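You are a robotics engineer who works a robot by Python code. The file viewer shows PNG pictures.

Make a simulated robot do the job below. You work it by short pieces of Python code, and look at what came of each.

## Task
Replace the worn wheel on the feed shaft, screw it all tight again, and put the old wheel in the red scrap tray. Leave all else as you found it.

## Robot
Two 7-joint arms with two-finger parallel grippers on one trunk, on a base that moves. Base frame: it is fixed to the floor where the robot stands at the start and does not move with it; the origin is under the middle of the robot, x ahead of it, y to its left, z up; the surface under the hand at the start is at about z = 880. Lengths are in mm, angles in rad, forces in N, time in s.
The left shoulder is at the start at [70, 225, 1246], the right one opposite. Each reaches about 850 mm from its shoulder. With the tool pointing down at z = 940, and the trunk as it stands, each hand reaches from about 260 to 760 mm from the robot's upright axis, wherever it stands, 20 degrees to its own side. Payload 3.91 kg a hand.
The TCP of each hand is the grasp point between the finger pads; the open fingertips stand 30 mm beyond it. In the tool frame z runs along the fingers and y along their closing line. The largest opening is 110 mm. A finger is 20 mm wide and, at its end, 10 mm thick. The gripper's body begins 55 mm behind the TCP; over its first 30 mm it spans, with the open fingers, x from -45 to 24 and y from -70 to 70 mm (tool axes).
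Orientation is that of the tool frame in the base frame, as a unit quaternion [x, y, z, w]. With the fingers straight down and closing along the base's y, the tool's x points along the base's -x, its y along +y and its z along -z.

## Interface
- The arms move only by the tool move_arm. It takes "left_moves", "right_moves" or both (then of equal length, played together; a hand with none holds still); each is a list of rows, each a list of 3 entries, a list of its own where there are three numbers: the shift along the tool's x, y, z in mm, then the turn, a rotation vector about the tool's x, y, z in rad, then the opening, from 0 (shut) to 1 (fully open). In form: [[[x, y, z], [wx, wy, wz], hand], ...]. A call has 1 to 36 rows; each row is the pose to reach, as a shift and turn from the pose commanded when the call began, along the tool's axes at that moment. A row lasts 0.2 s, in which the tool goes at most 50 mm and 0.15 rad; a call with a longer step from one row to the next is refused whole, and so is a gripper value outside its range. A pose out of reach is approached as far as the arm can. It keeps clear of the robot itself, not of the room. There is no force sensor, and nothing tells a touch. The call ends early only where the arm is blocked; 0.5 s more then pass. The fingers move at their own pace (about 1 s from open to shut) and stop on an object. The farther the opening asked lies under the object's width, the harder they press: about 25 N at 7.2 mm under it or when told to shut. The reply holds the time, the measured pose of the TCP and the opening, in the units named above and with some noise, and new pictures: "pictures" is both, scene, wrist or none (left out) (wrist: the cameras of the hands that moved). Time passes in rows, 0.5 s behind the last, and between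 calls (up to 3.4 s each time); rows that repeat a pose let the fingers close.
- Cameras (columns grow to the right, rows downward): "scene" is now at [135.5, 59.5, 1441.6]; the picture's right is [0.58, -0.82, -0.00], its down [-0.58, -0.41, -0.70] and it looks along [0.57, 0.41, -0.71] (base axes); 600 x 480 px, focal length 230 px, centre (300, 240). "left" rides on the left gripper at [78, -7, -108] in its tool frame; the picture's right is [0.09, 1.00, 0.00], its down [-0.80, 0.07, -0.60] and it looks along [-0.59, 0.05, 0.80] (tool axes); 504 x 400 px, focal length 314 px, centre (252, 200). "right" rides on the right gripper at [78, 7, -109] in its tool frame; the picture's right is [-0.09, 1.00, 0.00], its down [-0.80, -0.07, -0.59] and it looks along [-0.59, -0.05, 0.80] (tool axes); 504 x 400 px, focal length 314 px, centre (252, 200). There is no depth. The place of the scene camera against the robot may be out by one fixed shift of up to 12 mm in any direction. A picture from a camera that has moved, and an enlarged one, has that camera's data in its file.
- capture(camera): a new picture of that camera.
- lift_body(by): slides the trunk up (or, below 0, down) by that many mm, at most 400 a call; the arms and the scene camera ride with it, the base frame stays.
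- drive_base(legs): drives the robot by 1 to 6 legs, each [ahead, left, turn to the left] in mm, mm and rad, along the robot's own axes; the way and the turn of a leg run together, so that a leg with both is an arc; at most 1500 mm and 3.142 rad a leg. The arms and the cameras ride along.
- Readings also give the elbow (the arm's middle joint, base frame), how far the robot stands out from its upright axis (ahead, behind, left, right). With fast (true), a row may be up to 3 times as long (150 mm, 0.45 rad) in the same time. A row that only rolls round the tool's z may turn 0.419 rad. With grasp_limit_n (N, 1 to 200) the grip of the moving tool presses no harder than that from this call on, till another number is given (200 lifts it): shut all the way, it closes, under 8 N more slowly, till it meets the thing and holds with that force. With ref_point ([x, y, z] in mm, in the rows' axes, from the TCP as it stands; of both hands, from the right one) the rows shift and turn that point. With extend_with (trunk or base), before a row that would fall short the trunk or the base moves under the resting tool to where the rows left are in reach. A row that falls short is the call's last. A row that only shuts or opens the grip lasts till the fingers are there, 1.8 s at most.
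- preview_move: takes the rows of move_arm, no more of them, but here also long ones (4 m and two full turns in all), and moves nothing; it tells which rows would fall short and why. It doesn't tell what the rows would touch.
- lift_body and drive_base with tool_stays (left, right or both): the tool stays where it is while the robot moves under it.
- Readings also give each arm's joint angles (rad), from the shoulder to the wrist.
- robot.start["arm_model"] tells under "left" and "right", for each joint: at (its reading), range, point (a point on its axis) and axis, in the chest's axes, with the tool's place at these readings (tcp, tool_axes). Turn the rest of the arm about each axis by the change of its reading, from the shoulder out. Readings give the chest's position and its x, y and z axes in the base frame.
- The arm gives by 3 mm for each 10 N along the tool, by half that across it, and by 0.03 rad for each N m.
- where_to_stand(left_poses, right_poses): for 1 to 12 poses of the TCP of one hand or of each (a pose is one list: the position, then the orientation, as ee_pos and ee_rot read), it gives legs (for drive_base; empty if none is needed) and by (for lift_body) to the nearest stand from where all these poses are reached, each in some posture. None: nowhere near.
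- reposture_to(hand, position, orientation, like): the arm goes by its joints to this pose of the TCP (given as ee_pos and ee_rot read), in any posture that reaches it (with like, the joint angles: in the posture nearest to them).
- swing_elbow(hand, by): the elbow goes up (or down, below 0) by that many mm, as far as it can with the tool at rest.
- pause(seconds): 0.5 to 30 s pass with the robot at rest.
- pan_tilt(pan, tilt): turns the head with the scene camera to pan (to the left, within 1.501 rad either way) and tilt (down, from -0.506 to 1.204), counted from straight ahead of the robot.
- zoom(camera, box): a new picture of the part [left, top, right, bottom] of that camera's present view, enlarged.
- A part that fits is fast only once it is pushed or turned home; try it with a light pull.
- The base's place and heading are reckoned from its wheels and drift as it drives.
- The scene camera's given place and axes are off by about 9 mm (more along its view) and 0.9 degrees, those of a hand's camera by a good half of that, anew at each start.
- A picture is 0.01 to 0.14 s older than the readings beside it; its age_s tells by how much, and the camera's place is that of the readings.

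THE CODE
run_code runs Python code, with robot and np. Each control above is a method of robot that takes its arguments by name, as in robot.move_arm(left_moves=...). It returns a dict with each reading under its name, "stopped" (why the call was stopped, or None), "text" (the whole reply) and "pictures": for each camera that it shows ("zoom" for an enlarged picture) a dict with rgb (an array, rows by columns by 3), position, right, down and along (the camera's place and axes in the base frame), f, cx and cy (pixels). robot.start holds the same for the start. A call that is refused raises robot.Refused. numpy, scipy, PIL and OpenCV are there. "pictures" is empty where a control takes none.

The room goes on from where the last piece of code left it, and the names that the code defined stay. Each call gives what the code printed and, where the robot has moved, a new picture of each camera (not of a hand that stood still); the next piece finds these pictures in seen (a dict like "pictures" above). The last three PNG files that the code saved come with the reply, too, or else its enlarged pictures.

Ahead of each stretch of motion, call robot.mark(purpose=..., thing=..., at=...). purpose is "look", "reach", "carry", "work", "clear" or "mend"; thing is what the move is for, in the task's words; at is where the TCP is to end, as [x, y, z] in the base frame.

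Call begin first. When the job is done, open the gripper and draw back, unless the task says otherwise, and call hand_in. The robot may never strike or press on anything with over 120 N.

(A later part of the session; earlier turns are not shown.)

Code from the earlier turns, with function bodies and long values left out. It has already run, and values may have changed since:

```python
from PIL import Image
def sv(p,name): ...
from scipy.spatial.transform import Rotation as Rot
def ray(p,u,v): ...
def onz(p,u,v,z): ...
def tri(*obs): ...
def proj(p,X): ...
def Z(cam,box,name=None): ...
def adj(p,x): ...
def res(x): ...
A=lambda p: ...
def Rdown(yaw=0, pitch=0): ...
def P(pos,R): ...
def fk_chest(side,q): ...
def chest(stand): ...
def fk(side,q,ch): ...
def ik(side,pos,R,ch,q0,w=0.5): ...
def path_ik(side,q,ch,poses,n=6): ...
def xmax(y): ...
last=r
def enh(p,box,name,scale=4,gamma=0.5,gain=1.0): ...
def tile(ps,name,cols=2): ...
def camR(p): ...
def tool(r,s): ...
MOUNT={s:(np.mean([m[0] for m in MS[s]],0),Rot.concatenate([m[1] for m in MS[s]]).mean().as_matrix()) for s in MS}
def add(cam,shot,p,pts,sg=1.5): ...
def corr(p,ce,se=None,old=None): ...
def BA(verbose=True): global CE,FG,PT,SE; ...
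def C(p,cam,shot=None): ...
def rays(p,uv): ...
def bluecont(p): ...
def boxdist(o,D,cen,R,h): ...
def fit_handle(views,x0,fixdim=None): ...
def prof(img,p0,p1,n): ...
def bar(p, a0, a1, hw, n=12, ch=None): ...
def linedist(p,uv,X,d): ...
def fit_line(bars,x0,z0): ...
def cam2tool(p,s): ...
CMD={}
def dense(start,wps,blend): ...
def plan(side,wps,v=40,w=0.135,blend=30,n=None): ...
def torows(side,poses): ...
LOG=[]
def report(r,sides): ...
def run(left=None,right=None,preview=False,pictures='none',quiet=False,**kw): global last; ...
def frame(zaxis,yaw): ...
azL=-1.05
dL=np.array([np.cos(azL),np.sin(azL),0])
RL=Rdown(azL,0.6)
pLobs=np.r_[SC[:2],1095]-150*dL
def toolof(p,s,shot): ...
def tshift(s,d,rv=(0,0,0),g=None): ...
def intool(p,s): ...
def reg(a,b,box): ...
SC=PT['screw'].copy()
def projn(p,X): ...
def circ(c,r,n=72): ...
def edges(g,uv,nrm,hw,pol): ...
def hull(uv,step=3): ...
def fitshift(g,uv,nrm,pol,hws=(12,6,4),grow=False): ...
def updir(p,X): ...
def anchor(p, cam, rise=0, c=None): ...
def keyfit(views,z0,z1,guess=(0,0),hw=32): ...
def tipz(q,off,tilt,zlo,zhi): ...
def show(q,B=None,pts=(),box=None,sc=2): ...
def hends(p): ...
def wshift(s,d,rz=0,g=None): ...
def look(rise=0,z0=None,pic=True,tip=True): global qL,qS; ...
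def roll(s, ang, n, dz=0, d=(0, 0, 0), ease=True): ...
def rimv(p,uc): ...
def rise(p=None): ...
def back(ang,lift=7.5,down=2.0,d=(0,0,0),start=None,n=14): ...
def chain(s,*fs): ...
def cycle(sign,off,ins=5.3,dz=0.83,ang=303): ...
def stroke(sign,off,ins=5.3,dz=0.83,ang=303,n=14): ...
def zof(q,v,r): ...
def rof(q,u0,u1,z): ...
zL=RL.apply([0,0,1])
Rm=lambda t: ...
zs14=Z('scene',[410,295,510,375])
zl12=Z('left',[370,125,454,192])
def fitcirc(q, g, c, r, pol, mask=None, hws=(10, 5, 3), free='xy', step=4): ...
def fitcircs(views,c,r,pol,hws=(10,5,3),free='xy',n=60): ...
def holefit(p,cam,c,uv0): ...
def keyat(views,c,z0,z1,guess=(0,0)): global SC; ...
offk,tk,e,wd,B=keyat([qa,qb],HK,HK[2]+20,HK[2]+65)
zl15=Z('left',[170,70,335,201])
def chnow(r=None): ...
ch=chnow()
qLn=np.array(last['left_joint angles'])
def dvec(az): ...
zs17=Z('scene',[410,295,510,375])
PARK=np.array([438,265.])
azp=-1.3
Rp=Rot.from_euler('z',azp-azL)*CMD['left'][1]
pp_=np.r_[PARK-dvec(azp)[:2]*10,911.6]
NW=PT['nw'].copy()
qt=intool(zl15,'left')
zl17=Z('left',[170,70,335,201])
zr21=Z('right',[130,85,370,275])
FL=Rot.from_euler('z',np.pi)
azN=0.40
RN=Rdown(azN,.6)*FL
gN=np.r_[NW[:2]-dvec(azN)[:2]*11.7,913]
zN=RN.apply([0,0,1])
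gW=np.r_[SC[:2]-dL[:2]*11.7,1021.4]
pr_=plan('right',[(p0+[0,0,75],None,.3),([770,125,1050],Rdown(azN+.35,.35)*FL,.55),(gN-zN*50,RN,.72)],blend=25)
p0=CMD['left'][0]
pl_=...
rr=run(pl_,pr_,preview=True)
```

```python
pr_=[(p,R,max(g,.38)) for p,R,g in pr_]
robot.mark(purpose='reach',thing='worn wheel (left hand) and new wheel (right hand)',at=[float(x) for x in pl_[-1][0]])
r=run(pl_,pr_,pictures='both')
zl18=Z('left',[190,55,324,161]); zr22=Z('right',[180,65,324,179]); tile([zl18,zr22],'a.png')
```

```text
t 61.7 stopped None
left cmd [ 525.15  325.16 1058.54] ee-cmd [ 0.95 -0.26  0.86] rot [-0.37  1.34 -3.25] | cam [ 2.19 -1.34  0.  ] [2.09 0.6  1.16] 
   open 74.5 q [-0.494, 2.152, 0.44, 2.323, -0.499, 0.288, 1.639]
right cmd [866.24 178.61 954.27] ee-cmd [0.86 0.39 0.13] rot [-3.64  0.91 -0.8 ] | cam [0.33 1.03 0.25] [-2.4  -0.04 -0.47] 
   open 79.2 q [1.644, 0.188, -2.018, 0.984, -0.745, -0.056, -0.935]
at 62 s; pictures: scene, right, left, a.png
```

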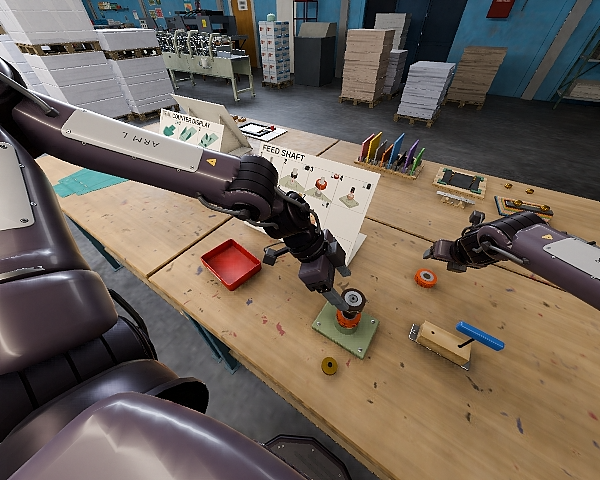

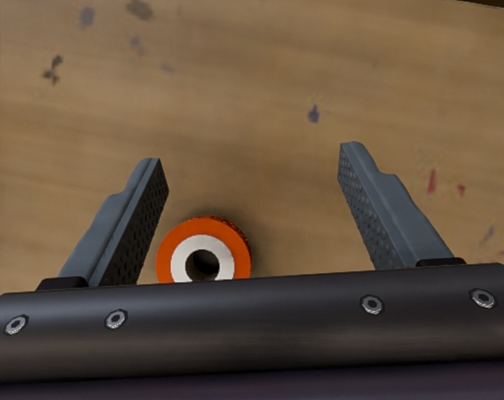

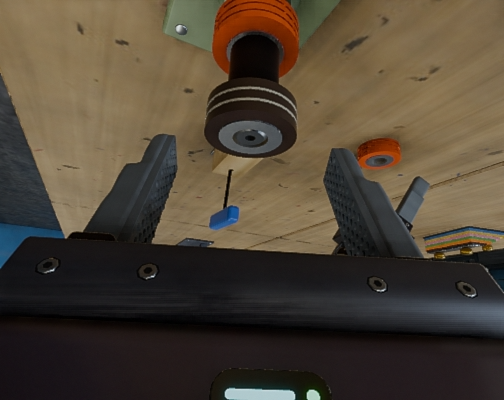

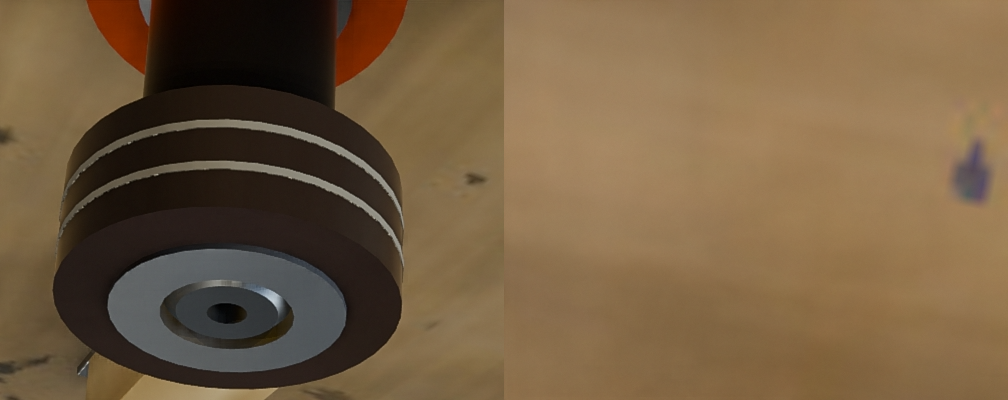

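```python
print(last['text'])
zr23=Z('right',[145,200,265,295]); zs19=Z('scene',[400,245,460,293]); zl19=Z('left',[337,120,421,187]); zs20=Z('scene',[400,295,520,391])
tile([zr23,zl19,zs19,zs20],'a.png')
print(onz(C(seen['right'],'right'),203.5,263,902.5),onz(C(seen['scene'],'scene'),426.5,276,902.5),onz(C(seen['left'],'left'),379,160,902.5))
```

```text
t: 61.7
left_ee_pos: [526.1, 324.9, 1059.4]
left_ee_rot: [0.48, 0.826, -0.149, 0.255]
left_opening: 74.5
left_joint angles: [-0.494, 2.152, 0.44, 2.323, -0.499, 0.288, 1.639]
left_elbow: [233.0, 616.3, 1389.2]
right_ee_pos: [867.1, 179.0, 954.4]
right_ee_rot: [0.937, 0.19, 0.289, -0.057]
right_opening: 79.2
right_joint angles: [1.644, 0.188, -2.018, 0.984, -0.745, -0.056, -0.935]
right_elbow: [541.8, -81.4, 1258.6]
left joints allow a turn about the tool's z of: [4.712, -1.396]
right joints allow a turn about the tool's z of: [6.283, -2.443]
trunk travel left (down, up): [-741.0, 199.0]
robot x, y, heading: [136.5, 127.8, 0.142]
stands out: [767.0, 265.0, 552.0, 343.0]
chest position: [141.5, 130.0, 1246.4]
chest axes: [[0.9896, 0.1439, -0.0044], [-0.1439, 0.9896, -0.001], [0.0042, 0.0017, 1.0]]
head pan, tilt: [0.616, 0.785]
[823.05 196.27 902.5 ] [819.11 196.98 902.5 ] [813.47 199.   902.5 ]
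at 62 s; pictures: a.png
```

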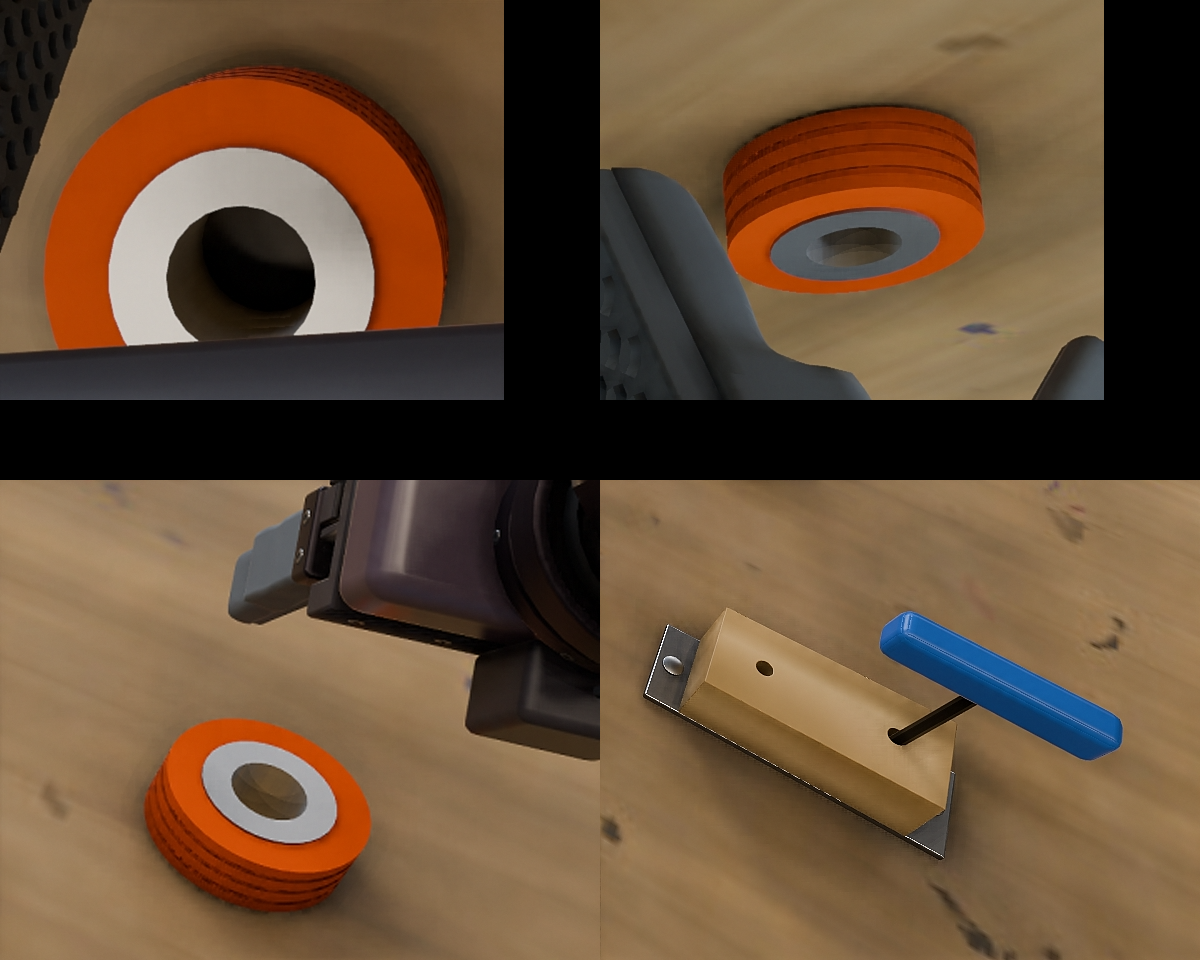

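```python
print(tri((C(zr23,'right'),241,277),(C(zl19,'left'),254,246),(C(zs19,'scene'),269,311)))
print(onz(C(zr23,'right'),241,277,902.5),onz(C(zl19,'left'),254,246,902.5),onz(C(zs19,'scene'),269,311,902.5))
q=C(zr23,'right'); x0=onz(q,241,277,902.5); gB=zr23['rgb'][...,2].astype(float)
xh,e=fitcirc(q,gB,x0,18.5,-1,mask=lambda uv,n:uv[:,1]<315,free='xyr',hws=(12,5,3)); print('hub',xh,e)
xb,e=fitcirc(q,gB,x0,10.3,1,mask=lambda uv,n:uv[:,1]<315,free='xyr',hws=(12,5,3)); print('bore',xb,e)
q=C(zl18,'left'); X=onz(q,227,310,1011.6); print(X-SC)
xo,e=fitcirc(q,zl18['rgb'][...,2].astype(float),X,18.5,-1,mask=lambda uv,n:n[:,1]>-.5,free='xyr',hws=(8,4,3)); print('old hub',xo,e)
t,R=cam2tool(zl18,'left'); print('old wheel top in L tool',R.inv().apply(xo[:3]-t), 'wanted',RL.inv().apply(np.r_[SC[:2],1011.6]-gW))
zs21=Z('scene',[325,275,385,323]); enh(zs21,[100,60,460,420],'a.png',2,0.7,1.1)
```

```text
(array([820.5 , 195.86, 901.05]), [np.float64(0.75), np.float64(0.95), np.float64(0.36)])
[821.28 196.37 902.5 ] [816.94 197.07 902.5 ] [819.55 195.9  902.5 ]
hub [820.96 196.41 902.5   18.22] 0.0
bore [820.78 196.24 902.5   10.33] 0.0
[ -0.38   0.85 -15.05]
old hub [ 543.29  293.1  1011.6    19.31] 0.0
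old wheel top in L tool [-2.16 -1.51 58.27] wanted [-4.12  0.   14.69]
at 62 s; pictures: a.png
```

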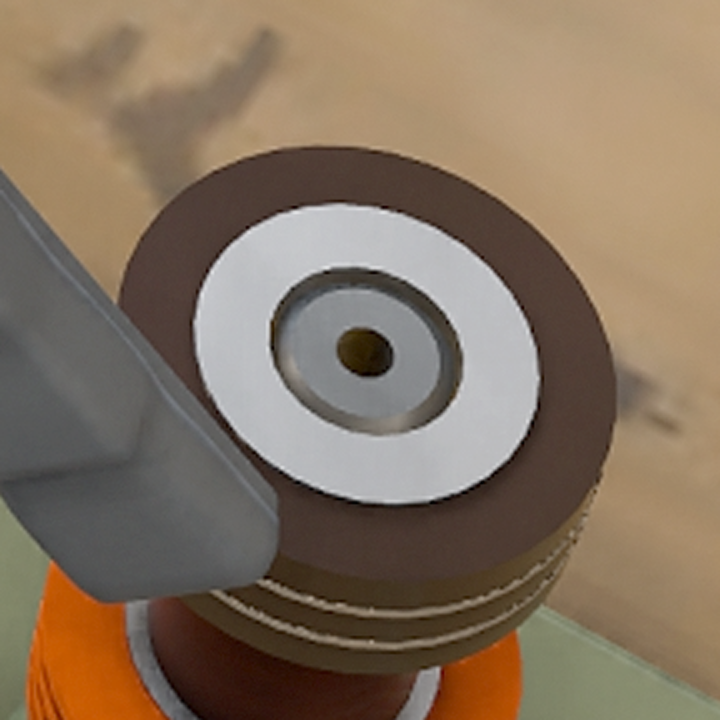

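```python
def fitcirc(q,g,c,r,pol,mask=None,hws=(10,5,3),free='xy',n=72): return fitcircs([(q,g,mask)],c,r,pol,hws,free,n)
q=C(zr23,'right')
xh,e=fitcirc(q,gB,x0,18.5,-1,mask=lambda uv,n:uv[:,1]<315,free='xyr',hws=(12,5,3)); print('hub',xh,e)
xb,e=fitcirc(q,gB,x0,10.3,1,mask=lambda uv,n:uv[:,1]<315,free='xyr',hws=(12,5,3)); print('bore',xb,e)
t,R=cam2tool(zr23,'right'); dR=CMD['right'][0]-t; print(dR)
q=C(zl18,'left')
xo,e=fitcirc(q,zl18['rgb'][...,2].astype(float),X,18.5,-1,mask=lambda uv,n:n[:,1]>-.5,free='xyr',hws=(8,4,3)); print('old hub',xo,e)
t,R=cam2tool(zl18,'left'); dw=R.inv().apply(xo[:3]-t)-RL.inv().apply(np.r_[SC[:2],1011.6]-gW); print(dw)
NW=np.r_[xh[:2],902.3]; gN=np.r_[NW[:2]-dvec(azN)[:2]*11.7,912.6]+dR
p0=CMD['right'][0]
pr_=plan('right',[(np.r_[gN[:2]-dvec(azN)[:2]*8,953],),(gN,None,.68)],v=28,blend=18)
w_=tshift('left',dw+[0,-.4,0],g=.62); pl_=plan('left',[w_],n=len(pr_))
print(np.array([np.r_[a[0],b[0]] for a,b in zip(pr_,pl_)])); run(pl_,pr_,preview=True)
Rm_=pr_[-1][1]
for pt in ([-45,70,-55],[-45,-70,-55],[-75,0,-95],[-75,0,-130],[0,0,-190]): print(pt,gN+Rm_.apply(pt))
```

```text
hub [820.75 196.23 902.5   18.39] 0.18
bore [820.78 196.22 902.5   10.29] 0.2
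[-0.33 -1.03 -0.25]
old hub [ 544.24  292.3  1011.6    18.43] 0.07
[ 1.   -1.09 44.23]
[[ 850.5   180.81  953.96  526.89  321.64 1052.53]
 [ 824.27  184.46  953.44  529.79  315.78 1042.51]
 [ 805.05  188.37  941.    532.69  309.92 1032.49]
 [ 808.    189.95  921.45  534.86  305.52 1024.98]
 [ 809.65  190.64  912.35  535.87  303.47 1021.47]]
5 rows: every row is in reach
[-45, 70, -55] [774.1   99.61 932.34]
[-45, -70, -55] [719.58 228.56 932.34]
[-75, 0, -95] [703.23 145.65 948.41]
[-75, 0, -130] [685.03 137.95 977.3 ]
[0, 0, -190] [ 710.84  148.87 1069.17]
at 62 s; pictures: scene
```

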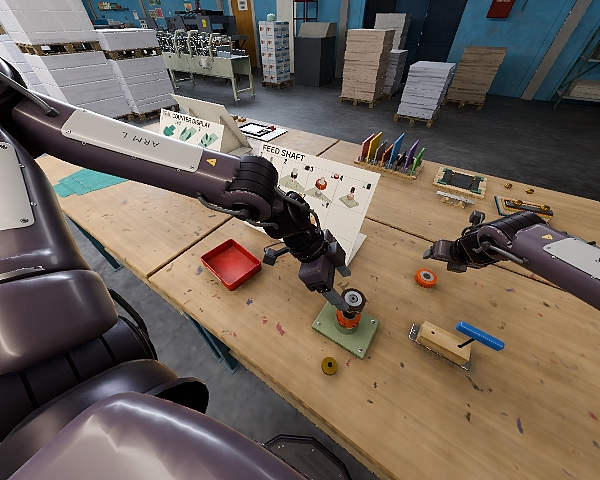

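```python
azN=0.15; tN=0.5; RN=Rdown(azN,tN)*FL; gN=np.r_[NW[:2]-dvec(azN)[:2]*8.6,913.4]+dR*.6
pr_=plan('right',[(np.r_[gN[:2]-dvec(azN)[:2]*5,957],RN),(gN,None,.68)],v=28,blend=16)
pl_=plan('left',[w_],n=len(pr_))
print(np.array([np.r_[a[0],b[0]] for a,b in zip(pr_,pl_)])); rr=run(pl_,pr_,preview=True)
robot.mark(purpose='reach',thing='new wheel (right hand) and worn wheel (left hand)',at=[float(x) for x in gN])
if 'every row is in reach' in rr['text']:
    r=run(pl_,pr_,pictures='both')
    zl20=Z('left',[160,90,345,237]); zr24=Z('right',[160,105,345,252]); tile([zl20,zr24],'a.png')
```

```text
[[ 850.85  182.51  954.98  526.89  321.64 1052.53]
 [ 825.21  189.    956.16  529.79  315.78 1042.51]
 [ 808.84  193.82  942.19  532.69  309.92 1032.49]
 [ 811.01  194.17  922.46  534.86  305.52 1024.98]
 [ 812.05  194.33  913.25  535.87  303.47 1021.47]]
5 rows: every row is in reach
t 63.1 stopped None
left cmd [ 535.87  303.47 1021.47] ee-cmd [ 1.43  0.23 -0.97] rot [ 3.64 -3.18 -1.42] | cam [ 0.56 -0.97  0.39] [ 3.38 -3.13 -1.47] 
   open 68.5 q [-0.688, 2.264, 0.494, 2.283, -0.387, 0.168, 1.655]
right cmd [812.05 194.33 913.25] ee-cmd [ 1.35 -0.03 -0.35] rot [-0.9  -4.61  0.45] | cam [0.33 1.77 0.4 ] [-0.65 -2.46 -0.46] 
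   open 75.2 q [1.574, 0.103, -1.96, 1.019, -0.941, -0.211, -0.628]
at 63 s; pictures: scene, right, left, a.png
```

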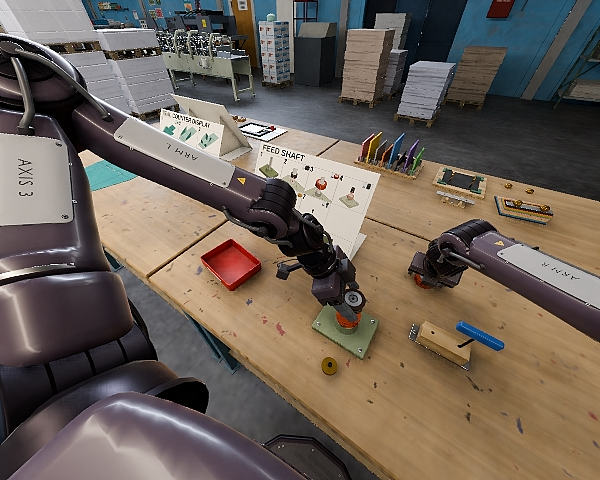

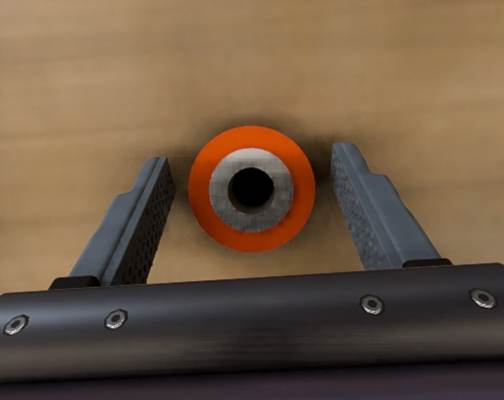

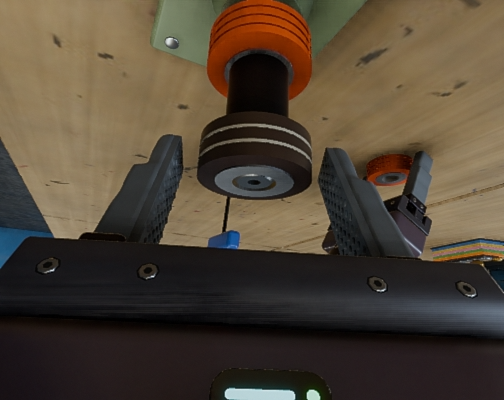

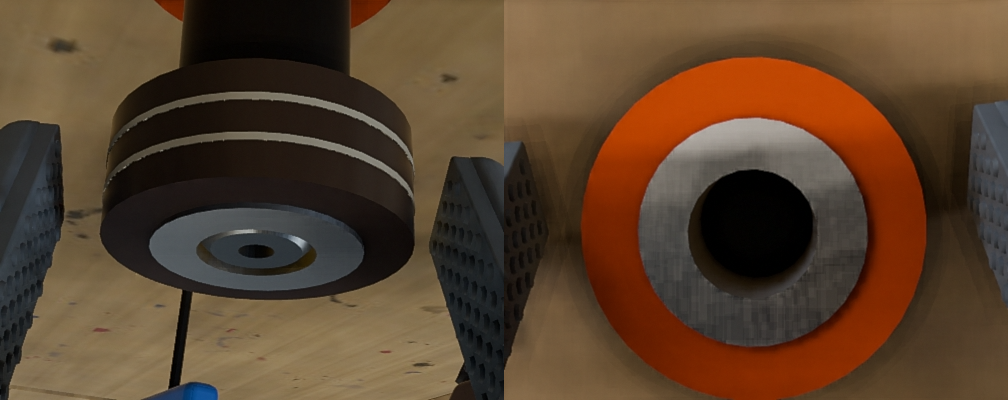

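```python
a_=onz(intool(zl20,'left'),256.5,248,14.7); b_=onz(intool(zr24,'right'),249,232,13.5); print(a_,b_)
wl=tshift('left',[0,a_[1]-.38,0]); wr=tshift('right',[0,b_[1]*.5,0])
r=run([(wl[0],wl[1],.58),(wl[0],wl[1],0)],[(wr[0],wr[1],.62),(wr[0],wr[1],0)],pictures='both')
zl21=Z('left',[160,90,345,237]); zr25=Z('right',[160,105,345,252]); tile([zl21,zr25],'a.png')
```

```text
[-3.44  0.9  14.7 ] [-1.68  0.15 13.5 ]
t 65.3 stopped None
left cmd [ 536.33  303.73 1021.47] ee-cmd [ 1.07  0.47 -0.67] rot [-0.18 -0.97 -0.79] | cam [ 0.89 -0.44 -0.28] [1.13 1.35 1.24] 
   open 52.9 q [-0.688, 2.26, 0.494, 2.283, -0.389, 0.171, 1.655]
right cmd [812.07 194.25 913.25] ee-cmd [ 1.43 -0.05  0.15] rot [-0.88  1.71 -1.52] | cam [1.01 1.27 0.99] [0.38 2.08 0.07] 
   open 52.8 q [1.576, 0.103, -1.958, 1.014, -0.946, -0.202, -0.63]
at 65 s; pictures: scene, right, left, a.png
```

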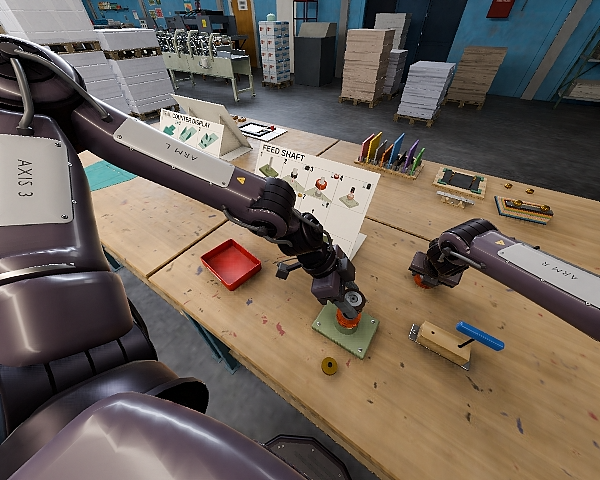

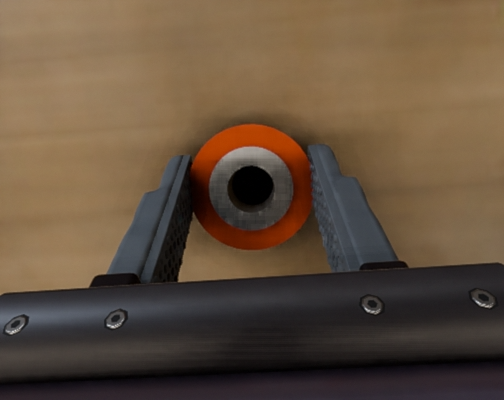

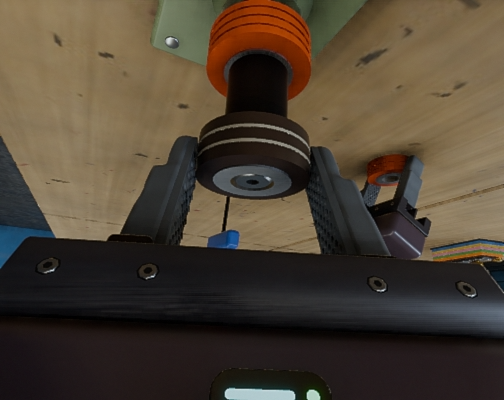

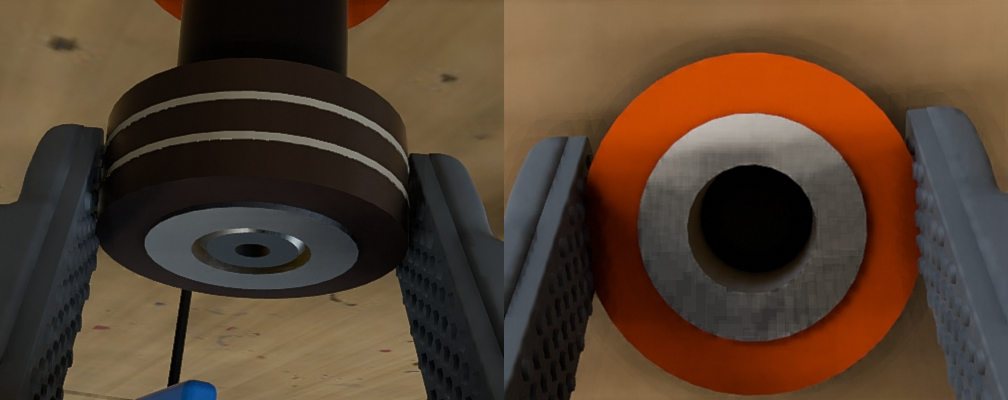

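```python
NG=[CMD['right'][0].copy(),CMD['right'][1]]
pl_=[wshift('left',[0,0,z]) for z in (3,9,16,24,32,38)]
pr_=plan('right',[wshift('right',[0,0,60]),wshift('right',[-25,12,135])],n=6)
robot.mark(purpose='carry',thing='worn wheel off the feed shaft',at=[float(x) for x in pl_[-1][0]])
r=run(pl_,pr_,pictures='both')
zl22=Z('left',[160,40,345,207]); zr26=Z('right',[160,105,345,252]); tile([zl22,zr26],'a.png')
```

```text
t 66.9 stopped None
left cmd [ 536.33  303.73 1059.47] ee-cmd [1.37 0.37 1.73] rot [-0.88  1.64 -1.6 ] | cam [ 0.54 -0.51  0.62] [-0.27  2.07 -1.73] 
   open 52.9 q [-0.571, 2.236, 0.522, 2.299, -0.456, 0.265, 1.712]
right cmd [ 787.07  206.25 1048.25] ee-cmd [-0.17 -1.05 -0.05] rot [-4.88  3.35 -2.47] | cam [-0.86  0.13 -0.67] [ 1.53  4.1  -0.42] 
   open 52.8 q [1.817, 0.15, -1.834, 1.199, -1.197, -0.127, -0.517]
at 67 s; pictures: scene, right, left, a.png
```

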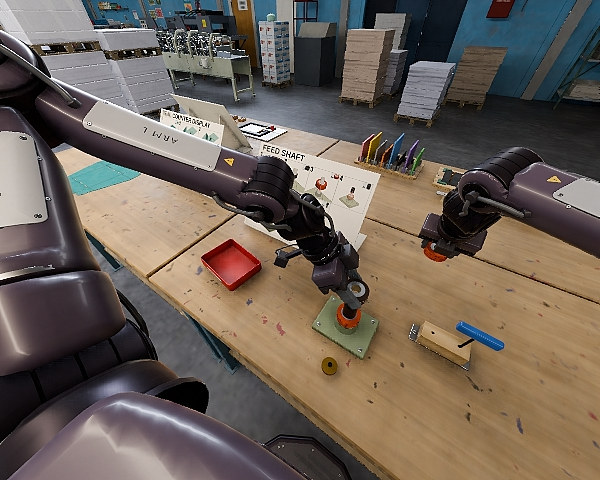

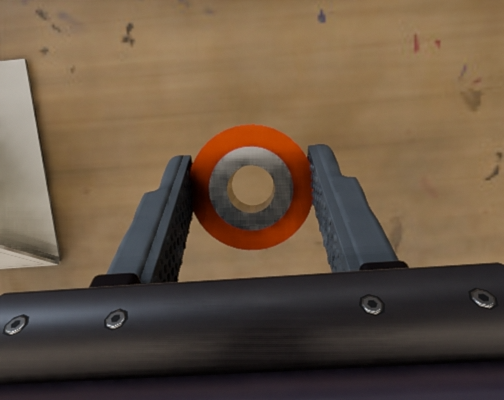

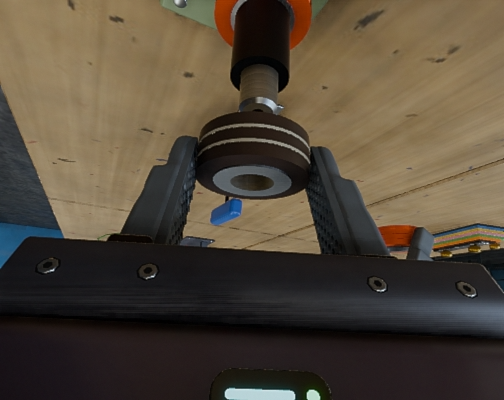

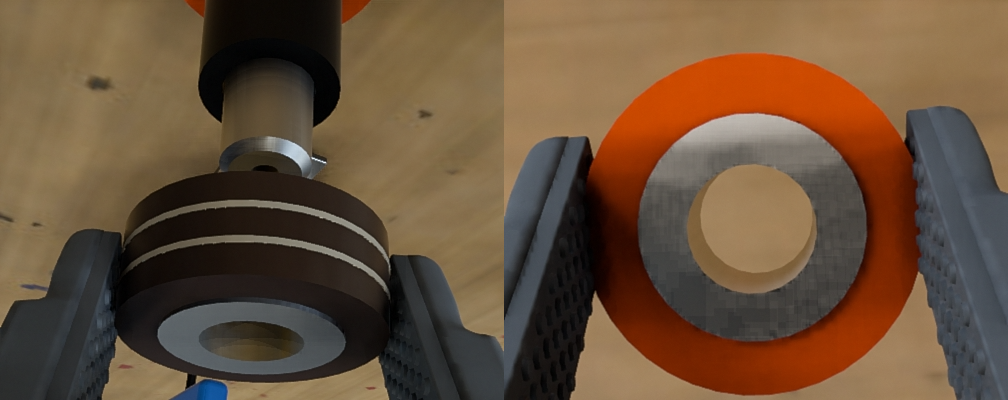

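```python
camL=pLobs+RL.apply(MOUNT['left'][0]); RH=Rdown(-0.55,.6); pH=camL-RH.apply(MOUNT['left'][0]); print(camL,pH)
azS=0.75; RS=Rot.from_euler('z',azS-azN)*CMD['right'][1]
wrel=CMD['right'][1].inv().apply(np.r_[NW[:2]+[.4,0],880.3]-(NG[0]+[.7,1.2,.5])); print('wheel bottom in tool',wrel)
pS=np.r_[SC[:2],1019.5]-RS.apply(wrel)-[.7,1,.3]
p0=CMD['left'][0]
pl_=plan('left',[(p0+[-8,40,18],),(pH,RH)],blend=20,n=7)
pr_=plan('right',[([700,232,1078],Rot.from_euler('z',.2)*CMD['right'][1]),(pS+[12,-2,22],RS),(pS,)],blend=25,n=11)
print(np.array([p[0] for p in pr_])); rr=run(pl_,pr_,preview=True)
robot.mark(purpose='carry',thing='new wheel',at=[float(x) for x in pS])
if 'every row is in reach' in rr['text']:
    r=run(pl_,pr_,pictures='both')
    zr27=Z('right',[209,153,293,220]); u=proj(C(r['pictures']['left'],'left'),SC); print(u)
    BL=[int(u[0])-42,int(u[1])-25,int(u[0])+42,int(u[1])+42]; zl23=Z('left',[BL[0],BL[1]-25,BL[2],BL[3]-25]); tile([zl23,zr27],'a.png')
```

```text
[ 401.54  528.45 1140.09] [ 512.07  468.9  1095.  ]
wheel bottom in tool [-8.66  0.49 33.39]
[[ 771.41  210.88 1053.6 ]
 [ 745.31  218.6  1062.52]
 [ 719.19  226.33 1071.37]
 [ 692.43  234.77 1076.84]
 [ 665.35  244.02 1077.23]
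 [ 638.3   253.41 1076.64]
 [ 611.25  262.8  1076.04]
 [ 584.2   272.18 1075.44]
 [ 557.21  281.41 1073.51]
 [ 541.22  285.79 1061.42]
 [ 536.43  286.59 1052.65]]
11 rows: every row is in reach
t 69.4 stopped None
left cmd [ 512.07  468.9  1095.  ] ee-cmd [ 2.03 -1.9  -1.  ] rot [ 0.7   4.33 -3.95] | cam [ 1.26 -0.47  0.51] [-0.23  3.75 -5.47] 
   open 52.9 q [0.494, 1.85, -0.344, 2.328, -0.897, 0.265, 1.698]
right cmd [ 536.43  286.59 1052.65] ee-cmd [ 0.87 -0.89 -0.05] rot [0.13 0.18 2.64] | cam [ 1.1  -0.2  -0.72] [-2.38  0.9   2.52] 
   open 52.8 q [1.878, 0.159, -1.682, 1.948, -1.215, -0.208, -0.38]
[ 86.56 153.25]
at 69 s; pictures: scene, right, left, a.png
```

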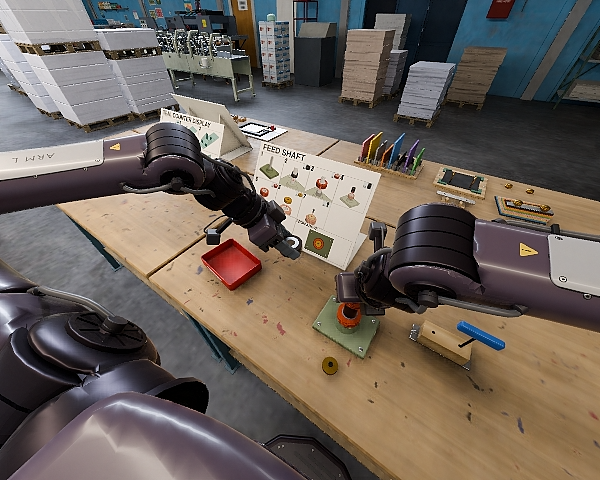

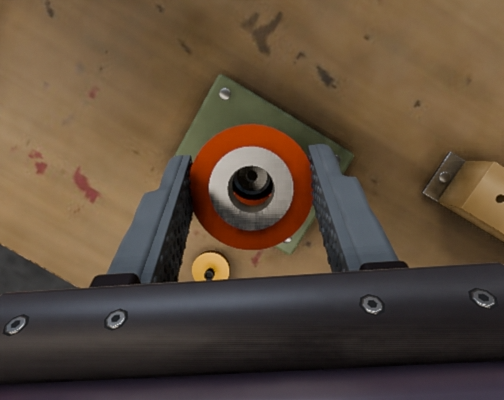

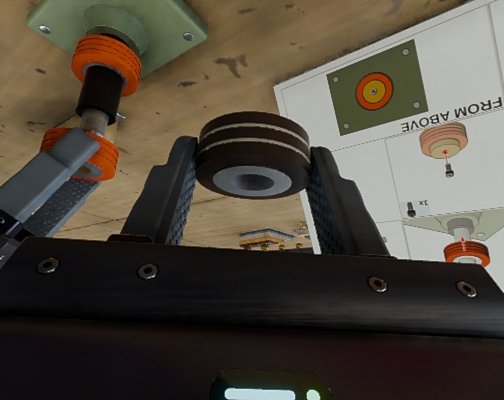

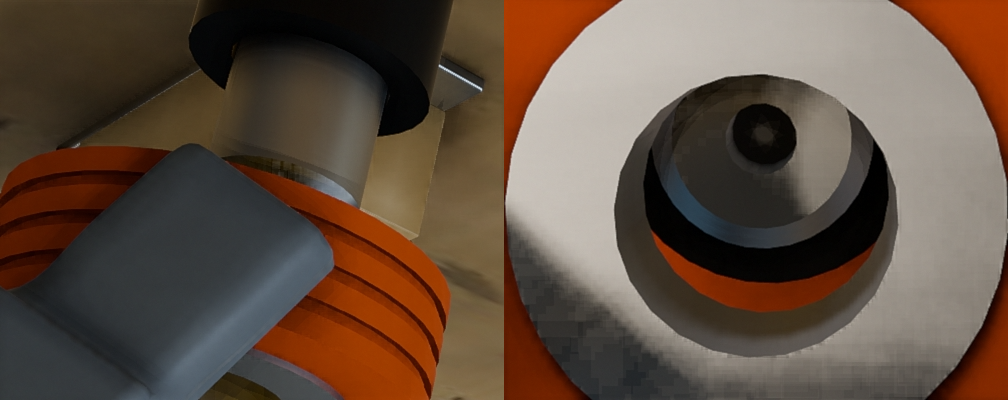

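```python
def borefit(p,zb,uvs,pic=True):
    q=C(p,'right'); g=p['rgb'].astype(float); zt=zb+22
    xt,e1=fitcirc(q,g[...,2],onz(q,252,215,zt),10.3,1,mask=lambda uv,n:n[:,1]>-.6,free='xyr',hws=(8,4,3))
    xb,e2=fitcirc(q,g[...,0]-g[...,2],np.r_[xt[:2],zb],xt[3],0,mask=lambda uv,n:n[:,1]>.55,free='xy',hws=(8,4,3))
    xs,e3=fitcirc(q,g.mean(2),onz(q,*uvs,1010.8),2.6,1,free='xyr',hws=(10,4,3),n=36)
    print('top',xt,e1,'bottom',xb,e2,'hole',xs,e3,'\nshaft - bore top',xs[:2]-xt[:2],'shaft - bore bottom',xs[:2]-xb[:2])
    if pic: Image.fromarray(show(q,None,[circ(xt[:3],xt[3]),circ(np.r_[xt[:2],zb],xt[3]),circ(xs[:3],xs[3],30),circ(xs[:3]-[0,0,2],10),circ(xs[:3],8)],[80,30,430,380],3)).save('a.png')
    return xs[:2]-xt[:2]
d_=borefit(zr27,1019.2,(261,135))
```

```text
top [ 541.65  290.14 1041.2    10.32] 0.29 bottom [ 541.62  290.09 1019.2    10.32] 0.24 hole [ 544.71  293.1  1010.8     2.73] 0.93 
shaft - bore top [3.06 2.97] shaft - bore bottom [3.09 3.01]
at 69 s; pictures: a.png
```

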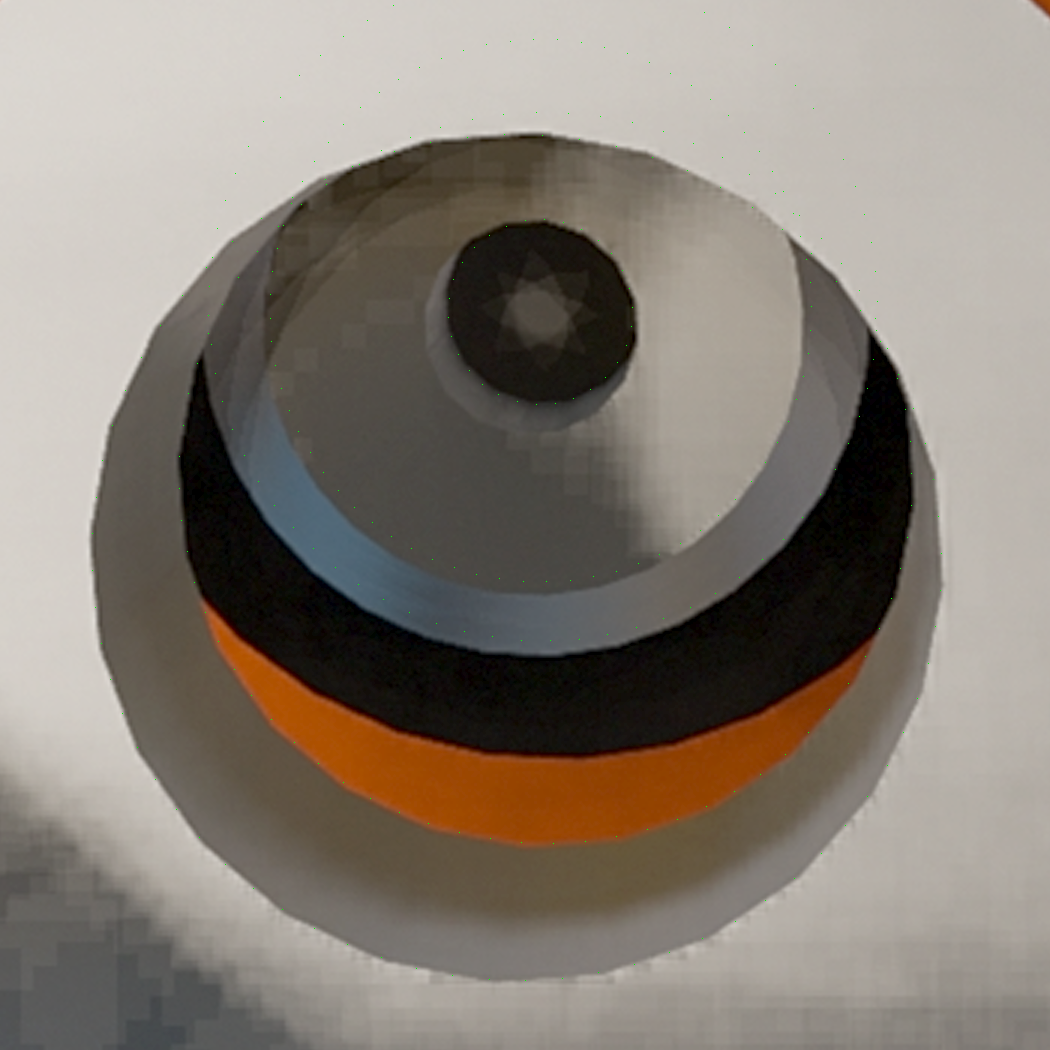

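```python
r=run(right=[wshift('right',[2.2,2.2,-3.5]),wshift('right',[2.8,2.75,-7])],pictures='wrist')
def borefit(p,zb,pic=True):
    q=C(p,'right'); g=p['rgb'].astype(float); zt=zb+22
    xt,e1=fitcirc(q,g[...,2],onz(q,252,215,zt),10.3,1,mask=lambda uv,n:n[:,1]>-.6,free='xyr',hws=(8,4,3))
    return q,xt
zr28=Z('right',[209,153,293,220]); q,xt=borefit(zr28,1012.2); print(xt)
Image.fromarray(show(q,None,[circ(xt[:3],xt[3]),circ(np.r_[xt[:2],1012.2],xt[3]),circ(np.r_[xt[:2],1010.8],3,30),circ(np.r_[xt[:2],1010.8],8)],[80,30,430,380],3)).save('a.png')
```

```text
t 70.1 stopped None
right cmd [ 539.23  289.34 1045.65] ee-cmd [0.57 0.86 0.25] rot [0.13 0.18 2.64] | cam [0.81 0.86 0.33] [-1.56 -1.43  2.63] 
   open 52.8 q [1.866, 0.148, -1.695, 1.929, -1.203, -0.222, -0.393]
[ 544.08  293.92 1034.2    10.4 ]
at 70 s; pictures: scene, right, a.png
```

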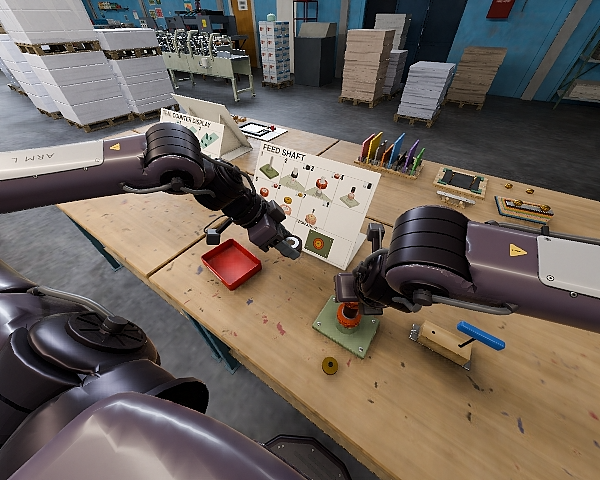

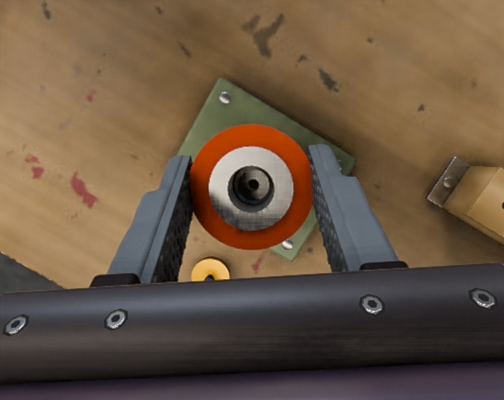

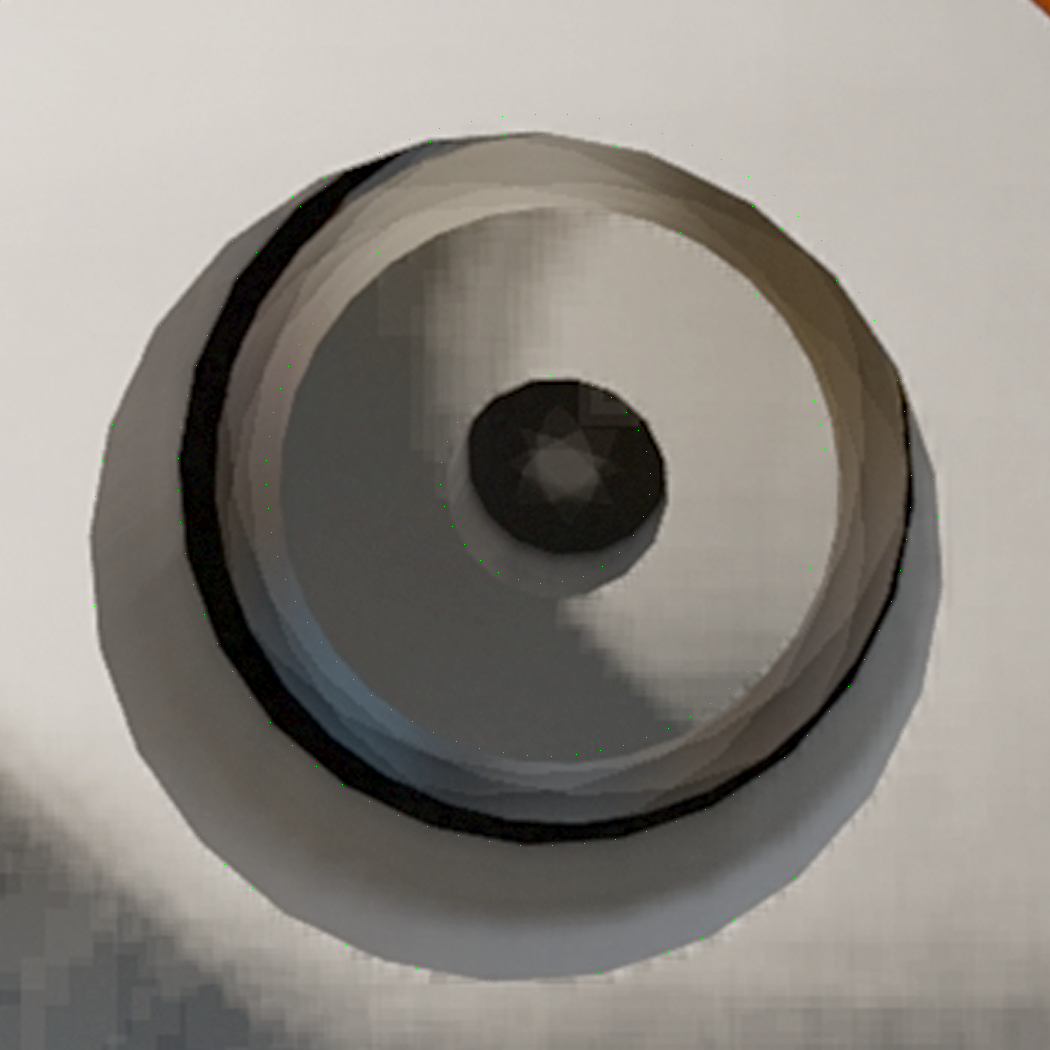

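```python
d_=onz(q,80+558/3,30+485/3,1010.8)-np.r_[xt[:2],1010.8]; print(d_)
pr_=[wshift('right',d_+[0,0,-z]) for z in (2,6,12,18,22,24.5)]
robot.mark(purpose='work',thing='new wheel onto the feed shaft',at=[float(x) for x in pr_[-1][0]])
r=run(right=pr_,pictures='both')
zr29=Z('right',[180,125,325,240]); zl24=Z('left',[40,70,166,170]); tile([zl24,zr29],'a.png')
```

```text
[ 0.09 -0.39  0.  ]
t 71.5 stopped None
right cmd [ 539.32  288.95 1021.15] ee-cmd [-0.22  1.05  2.55] rot [ 0.84 -1.62  2.45] | cam [0.44 0.53 1.65] [1.93 0.63 1.51] 
   open 52.8 q [1.826, 0.143, -1.735, 1.923, -1.169, -0.274, -0.407]
at 72 s; pictures: scene, right, a.png
```

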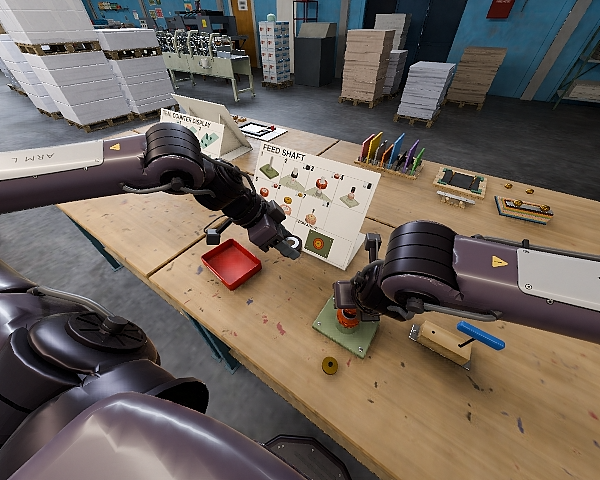

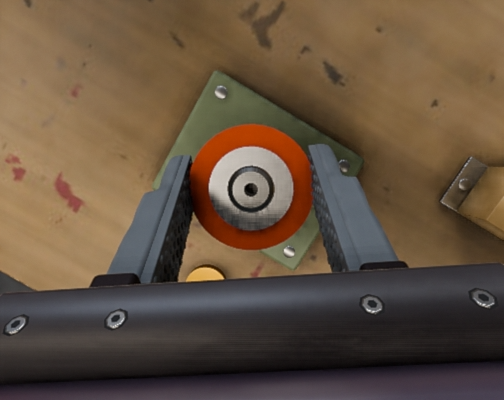

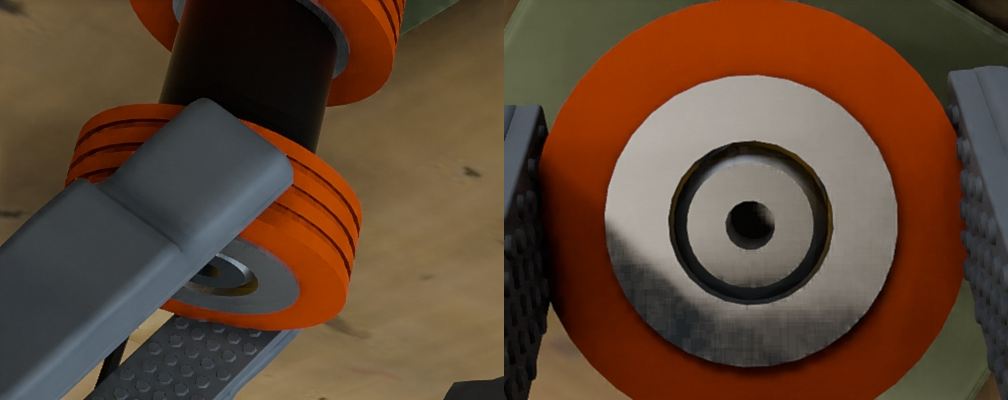

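```python
zs22=Z('scene',[305,345,355,385],'a.png'); q=C(zs22,'scene')
xc,e=fitcirc(q,zs22['rgb'][...,0].astype(float)-zs22['rgb'][...,2],onz(q,300,245,889.6),18,-1,mask=lambda uv,n:n[:,1]<.3,free='xyr',hws=(20,8,4)); print(xc,e)
print(onz(C(LOG[-3][0]['pictures']['right'],'right'),210.5,266,889.6))
```

```text
[438.2  265.36 889.6   17.92] 0.21
[443.94 268.99 889.6 ]
at 72 s; pictures: a.png
```

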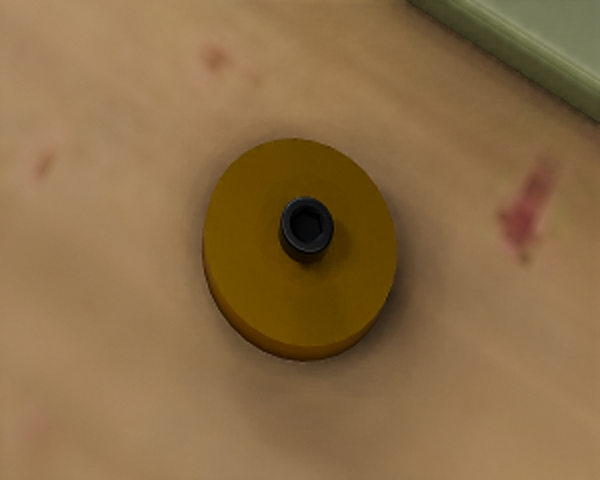

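```python
azC=1.0; RC=Rot.from_euler('z',azC-azS)*CMD['right'][1]
gC=np.r_[xc[:2]-dvec(azC)[:2]*7.6,913.2]-[.6,.6,0]
p0,R0,_=CMD['right']
pr_=[(p0,R0,.64)]; CMD['right'][2]=.64
pr_+=plan('right',[(p0+[-3,-3,46],),([455,262,1052],RC,.55),(gC+[0,0,32],RC,.5)],v=35,blend=22)
print(np.array([p[0] for p in pr_])); rr=run(right=pr_,preview=True)
robot.mark(purpose='reach',thing='brass cap with its screw',at=[float(x) for x in pr_[-1][0]])
if 'every row is in reach' in rr['text']:
    r=run(right=pr_,pictures='both')
    zr30=Z('right',[190,140,316,240]); zl25=Z('left',[45,95,145,175]); tile([zl25,zr30],'a.png')
```

```text
[[ 539.32  288.95 1021.15]
 [ 538.    287.63 1041.42]
 [ 520.22  281.22 1063.82]
 [ 488.14  271.76 1058.18]
 [ 458.25  263.12 1046.59]
 [ 447.55  260.74 1015.01]
 [ 440.86  259.61  981.77]
 [ 435.84  258.76  956.83]
 [ 433.49  258.37  945.2 ]]
9 rows: every row is in reach
t 74.5 stopped None
right cmd [433.49 258.37 945.2 ] ee-cmd [-0.09  2.03  0.4 ] rot [-1.62 -3.01 -1.52] | cam [-1.85  0.28  0.69] [-2.52 -2.07  0.73] 
   open 59.5 q [1.684, 0.124, -1.888, 2.18, -1.042, -0.538, -0.469]
at 75 s; pictures: scene, right, a.png
```

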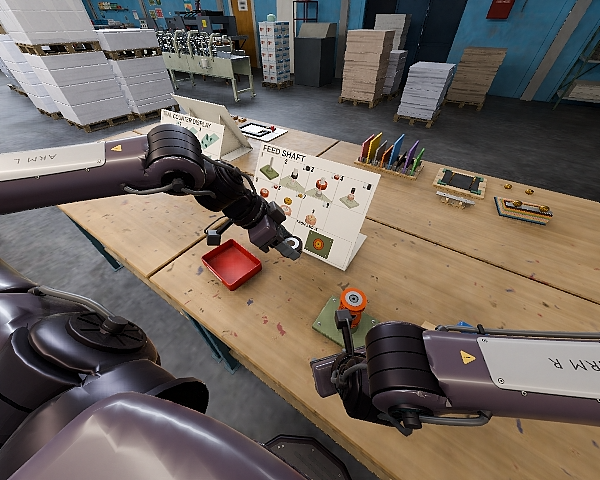

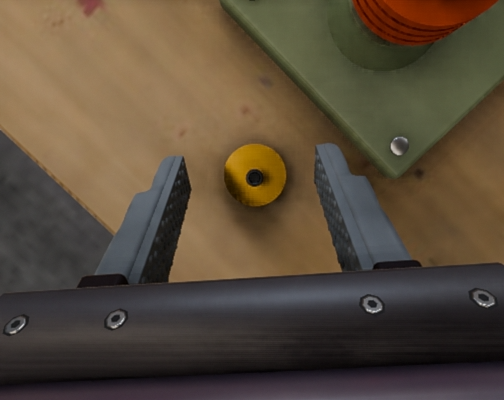

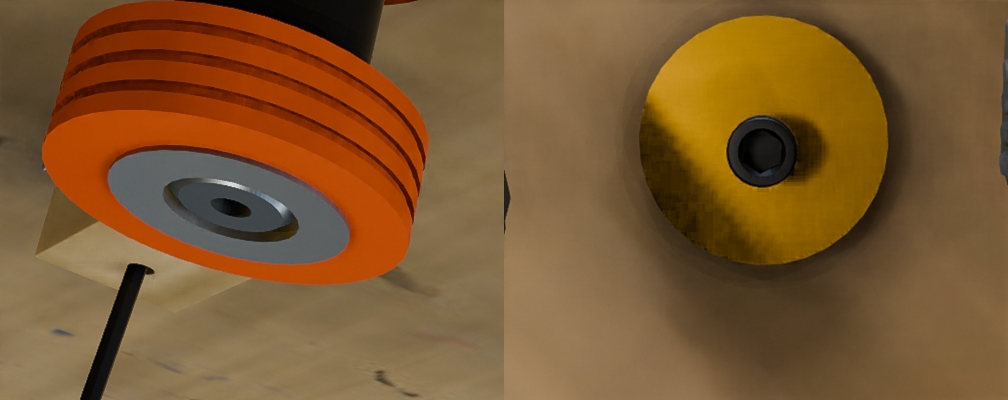

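```python
q=C(zr30,'right'); g=zr30['rgb'].astype(float)
xc2,e=fitcirc(q,g[...,2],onz(q,260,140,889.6),18,1,free='xyr',hws=(10,5,3)); t,R=cam2tool(zr30,'right'); print(xc2,e,t)
zs23=Z('scene',[325,275,385,323]); q=C(zs23,'scene'); g=zs23['rgb'].astype(float)
xw,e=fitcirc(q,g[...,2],np.r_[SC[:2],1011.6],18.4,-1,free='xyr',hws=(14,5,3)); xhole,e2=fitcirc(q,g[...,2],np.r_[xw[:2],1010.8],3,1,free='xyr',hws=(10,5,3),n=36); print('hub',xw,e,'hole',xhole,e2)
ZS_WHEEL=zs23; ZL_WHEEL=zl25
d_=np.r_[xc2[:2]-dvec(azC)[:2]*7.6-t[:2],913.0-t[2]]; print(d_)
pr_=plan('right',[wshift('right',d_*[1,1,.55],g=.47),wshift('right',d_,g=.44)],v=14,blend=6); pr_+=[(pr_[-1][0],pr_[-1][1],0)]
robot.mark(purpose='reach',thing='brass cap with its screw',at=[float(x) for x in pr_[-1][0]])
r=run(right=pr_,pictures='both'); CG=[CMD['right'][0].copy(),CMD['right'][1]]
zr31=Z('right',[190,125,316,225]); tile([zr31,zs23],'a.png')
```

```text
[437.15 265.66 889.6   17.77] 0.29 [431.64 258.65 945.89]
hub [ 544.04  292.6  1011.6    18.44] 0.04 hole [ 543.99  292.61 1010.8     3.12] 0.04
[  1.4    0.61 -32.89]
t 76.5 stopped None
right cmd [434.89 258.98 912.31] ee-cmd [-0.09  1.72 -0.61] rot [-2.45  1.52  0.16] | cam [ 0.28  0.27 -0.45] [-4.63  0.77  1.84] 
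   open 35.2 q [1.616, 0.12, -1.965, 2.129, -0.956, -0.606, -0.557]
at 77 s; pictures: scene, right, a.png
```

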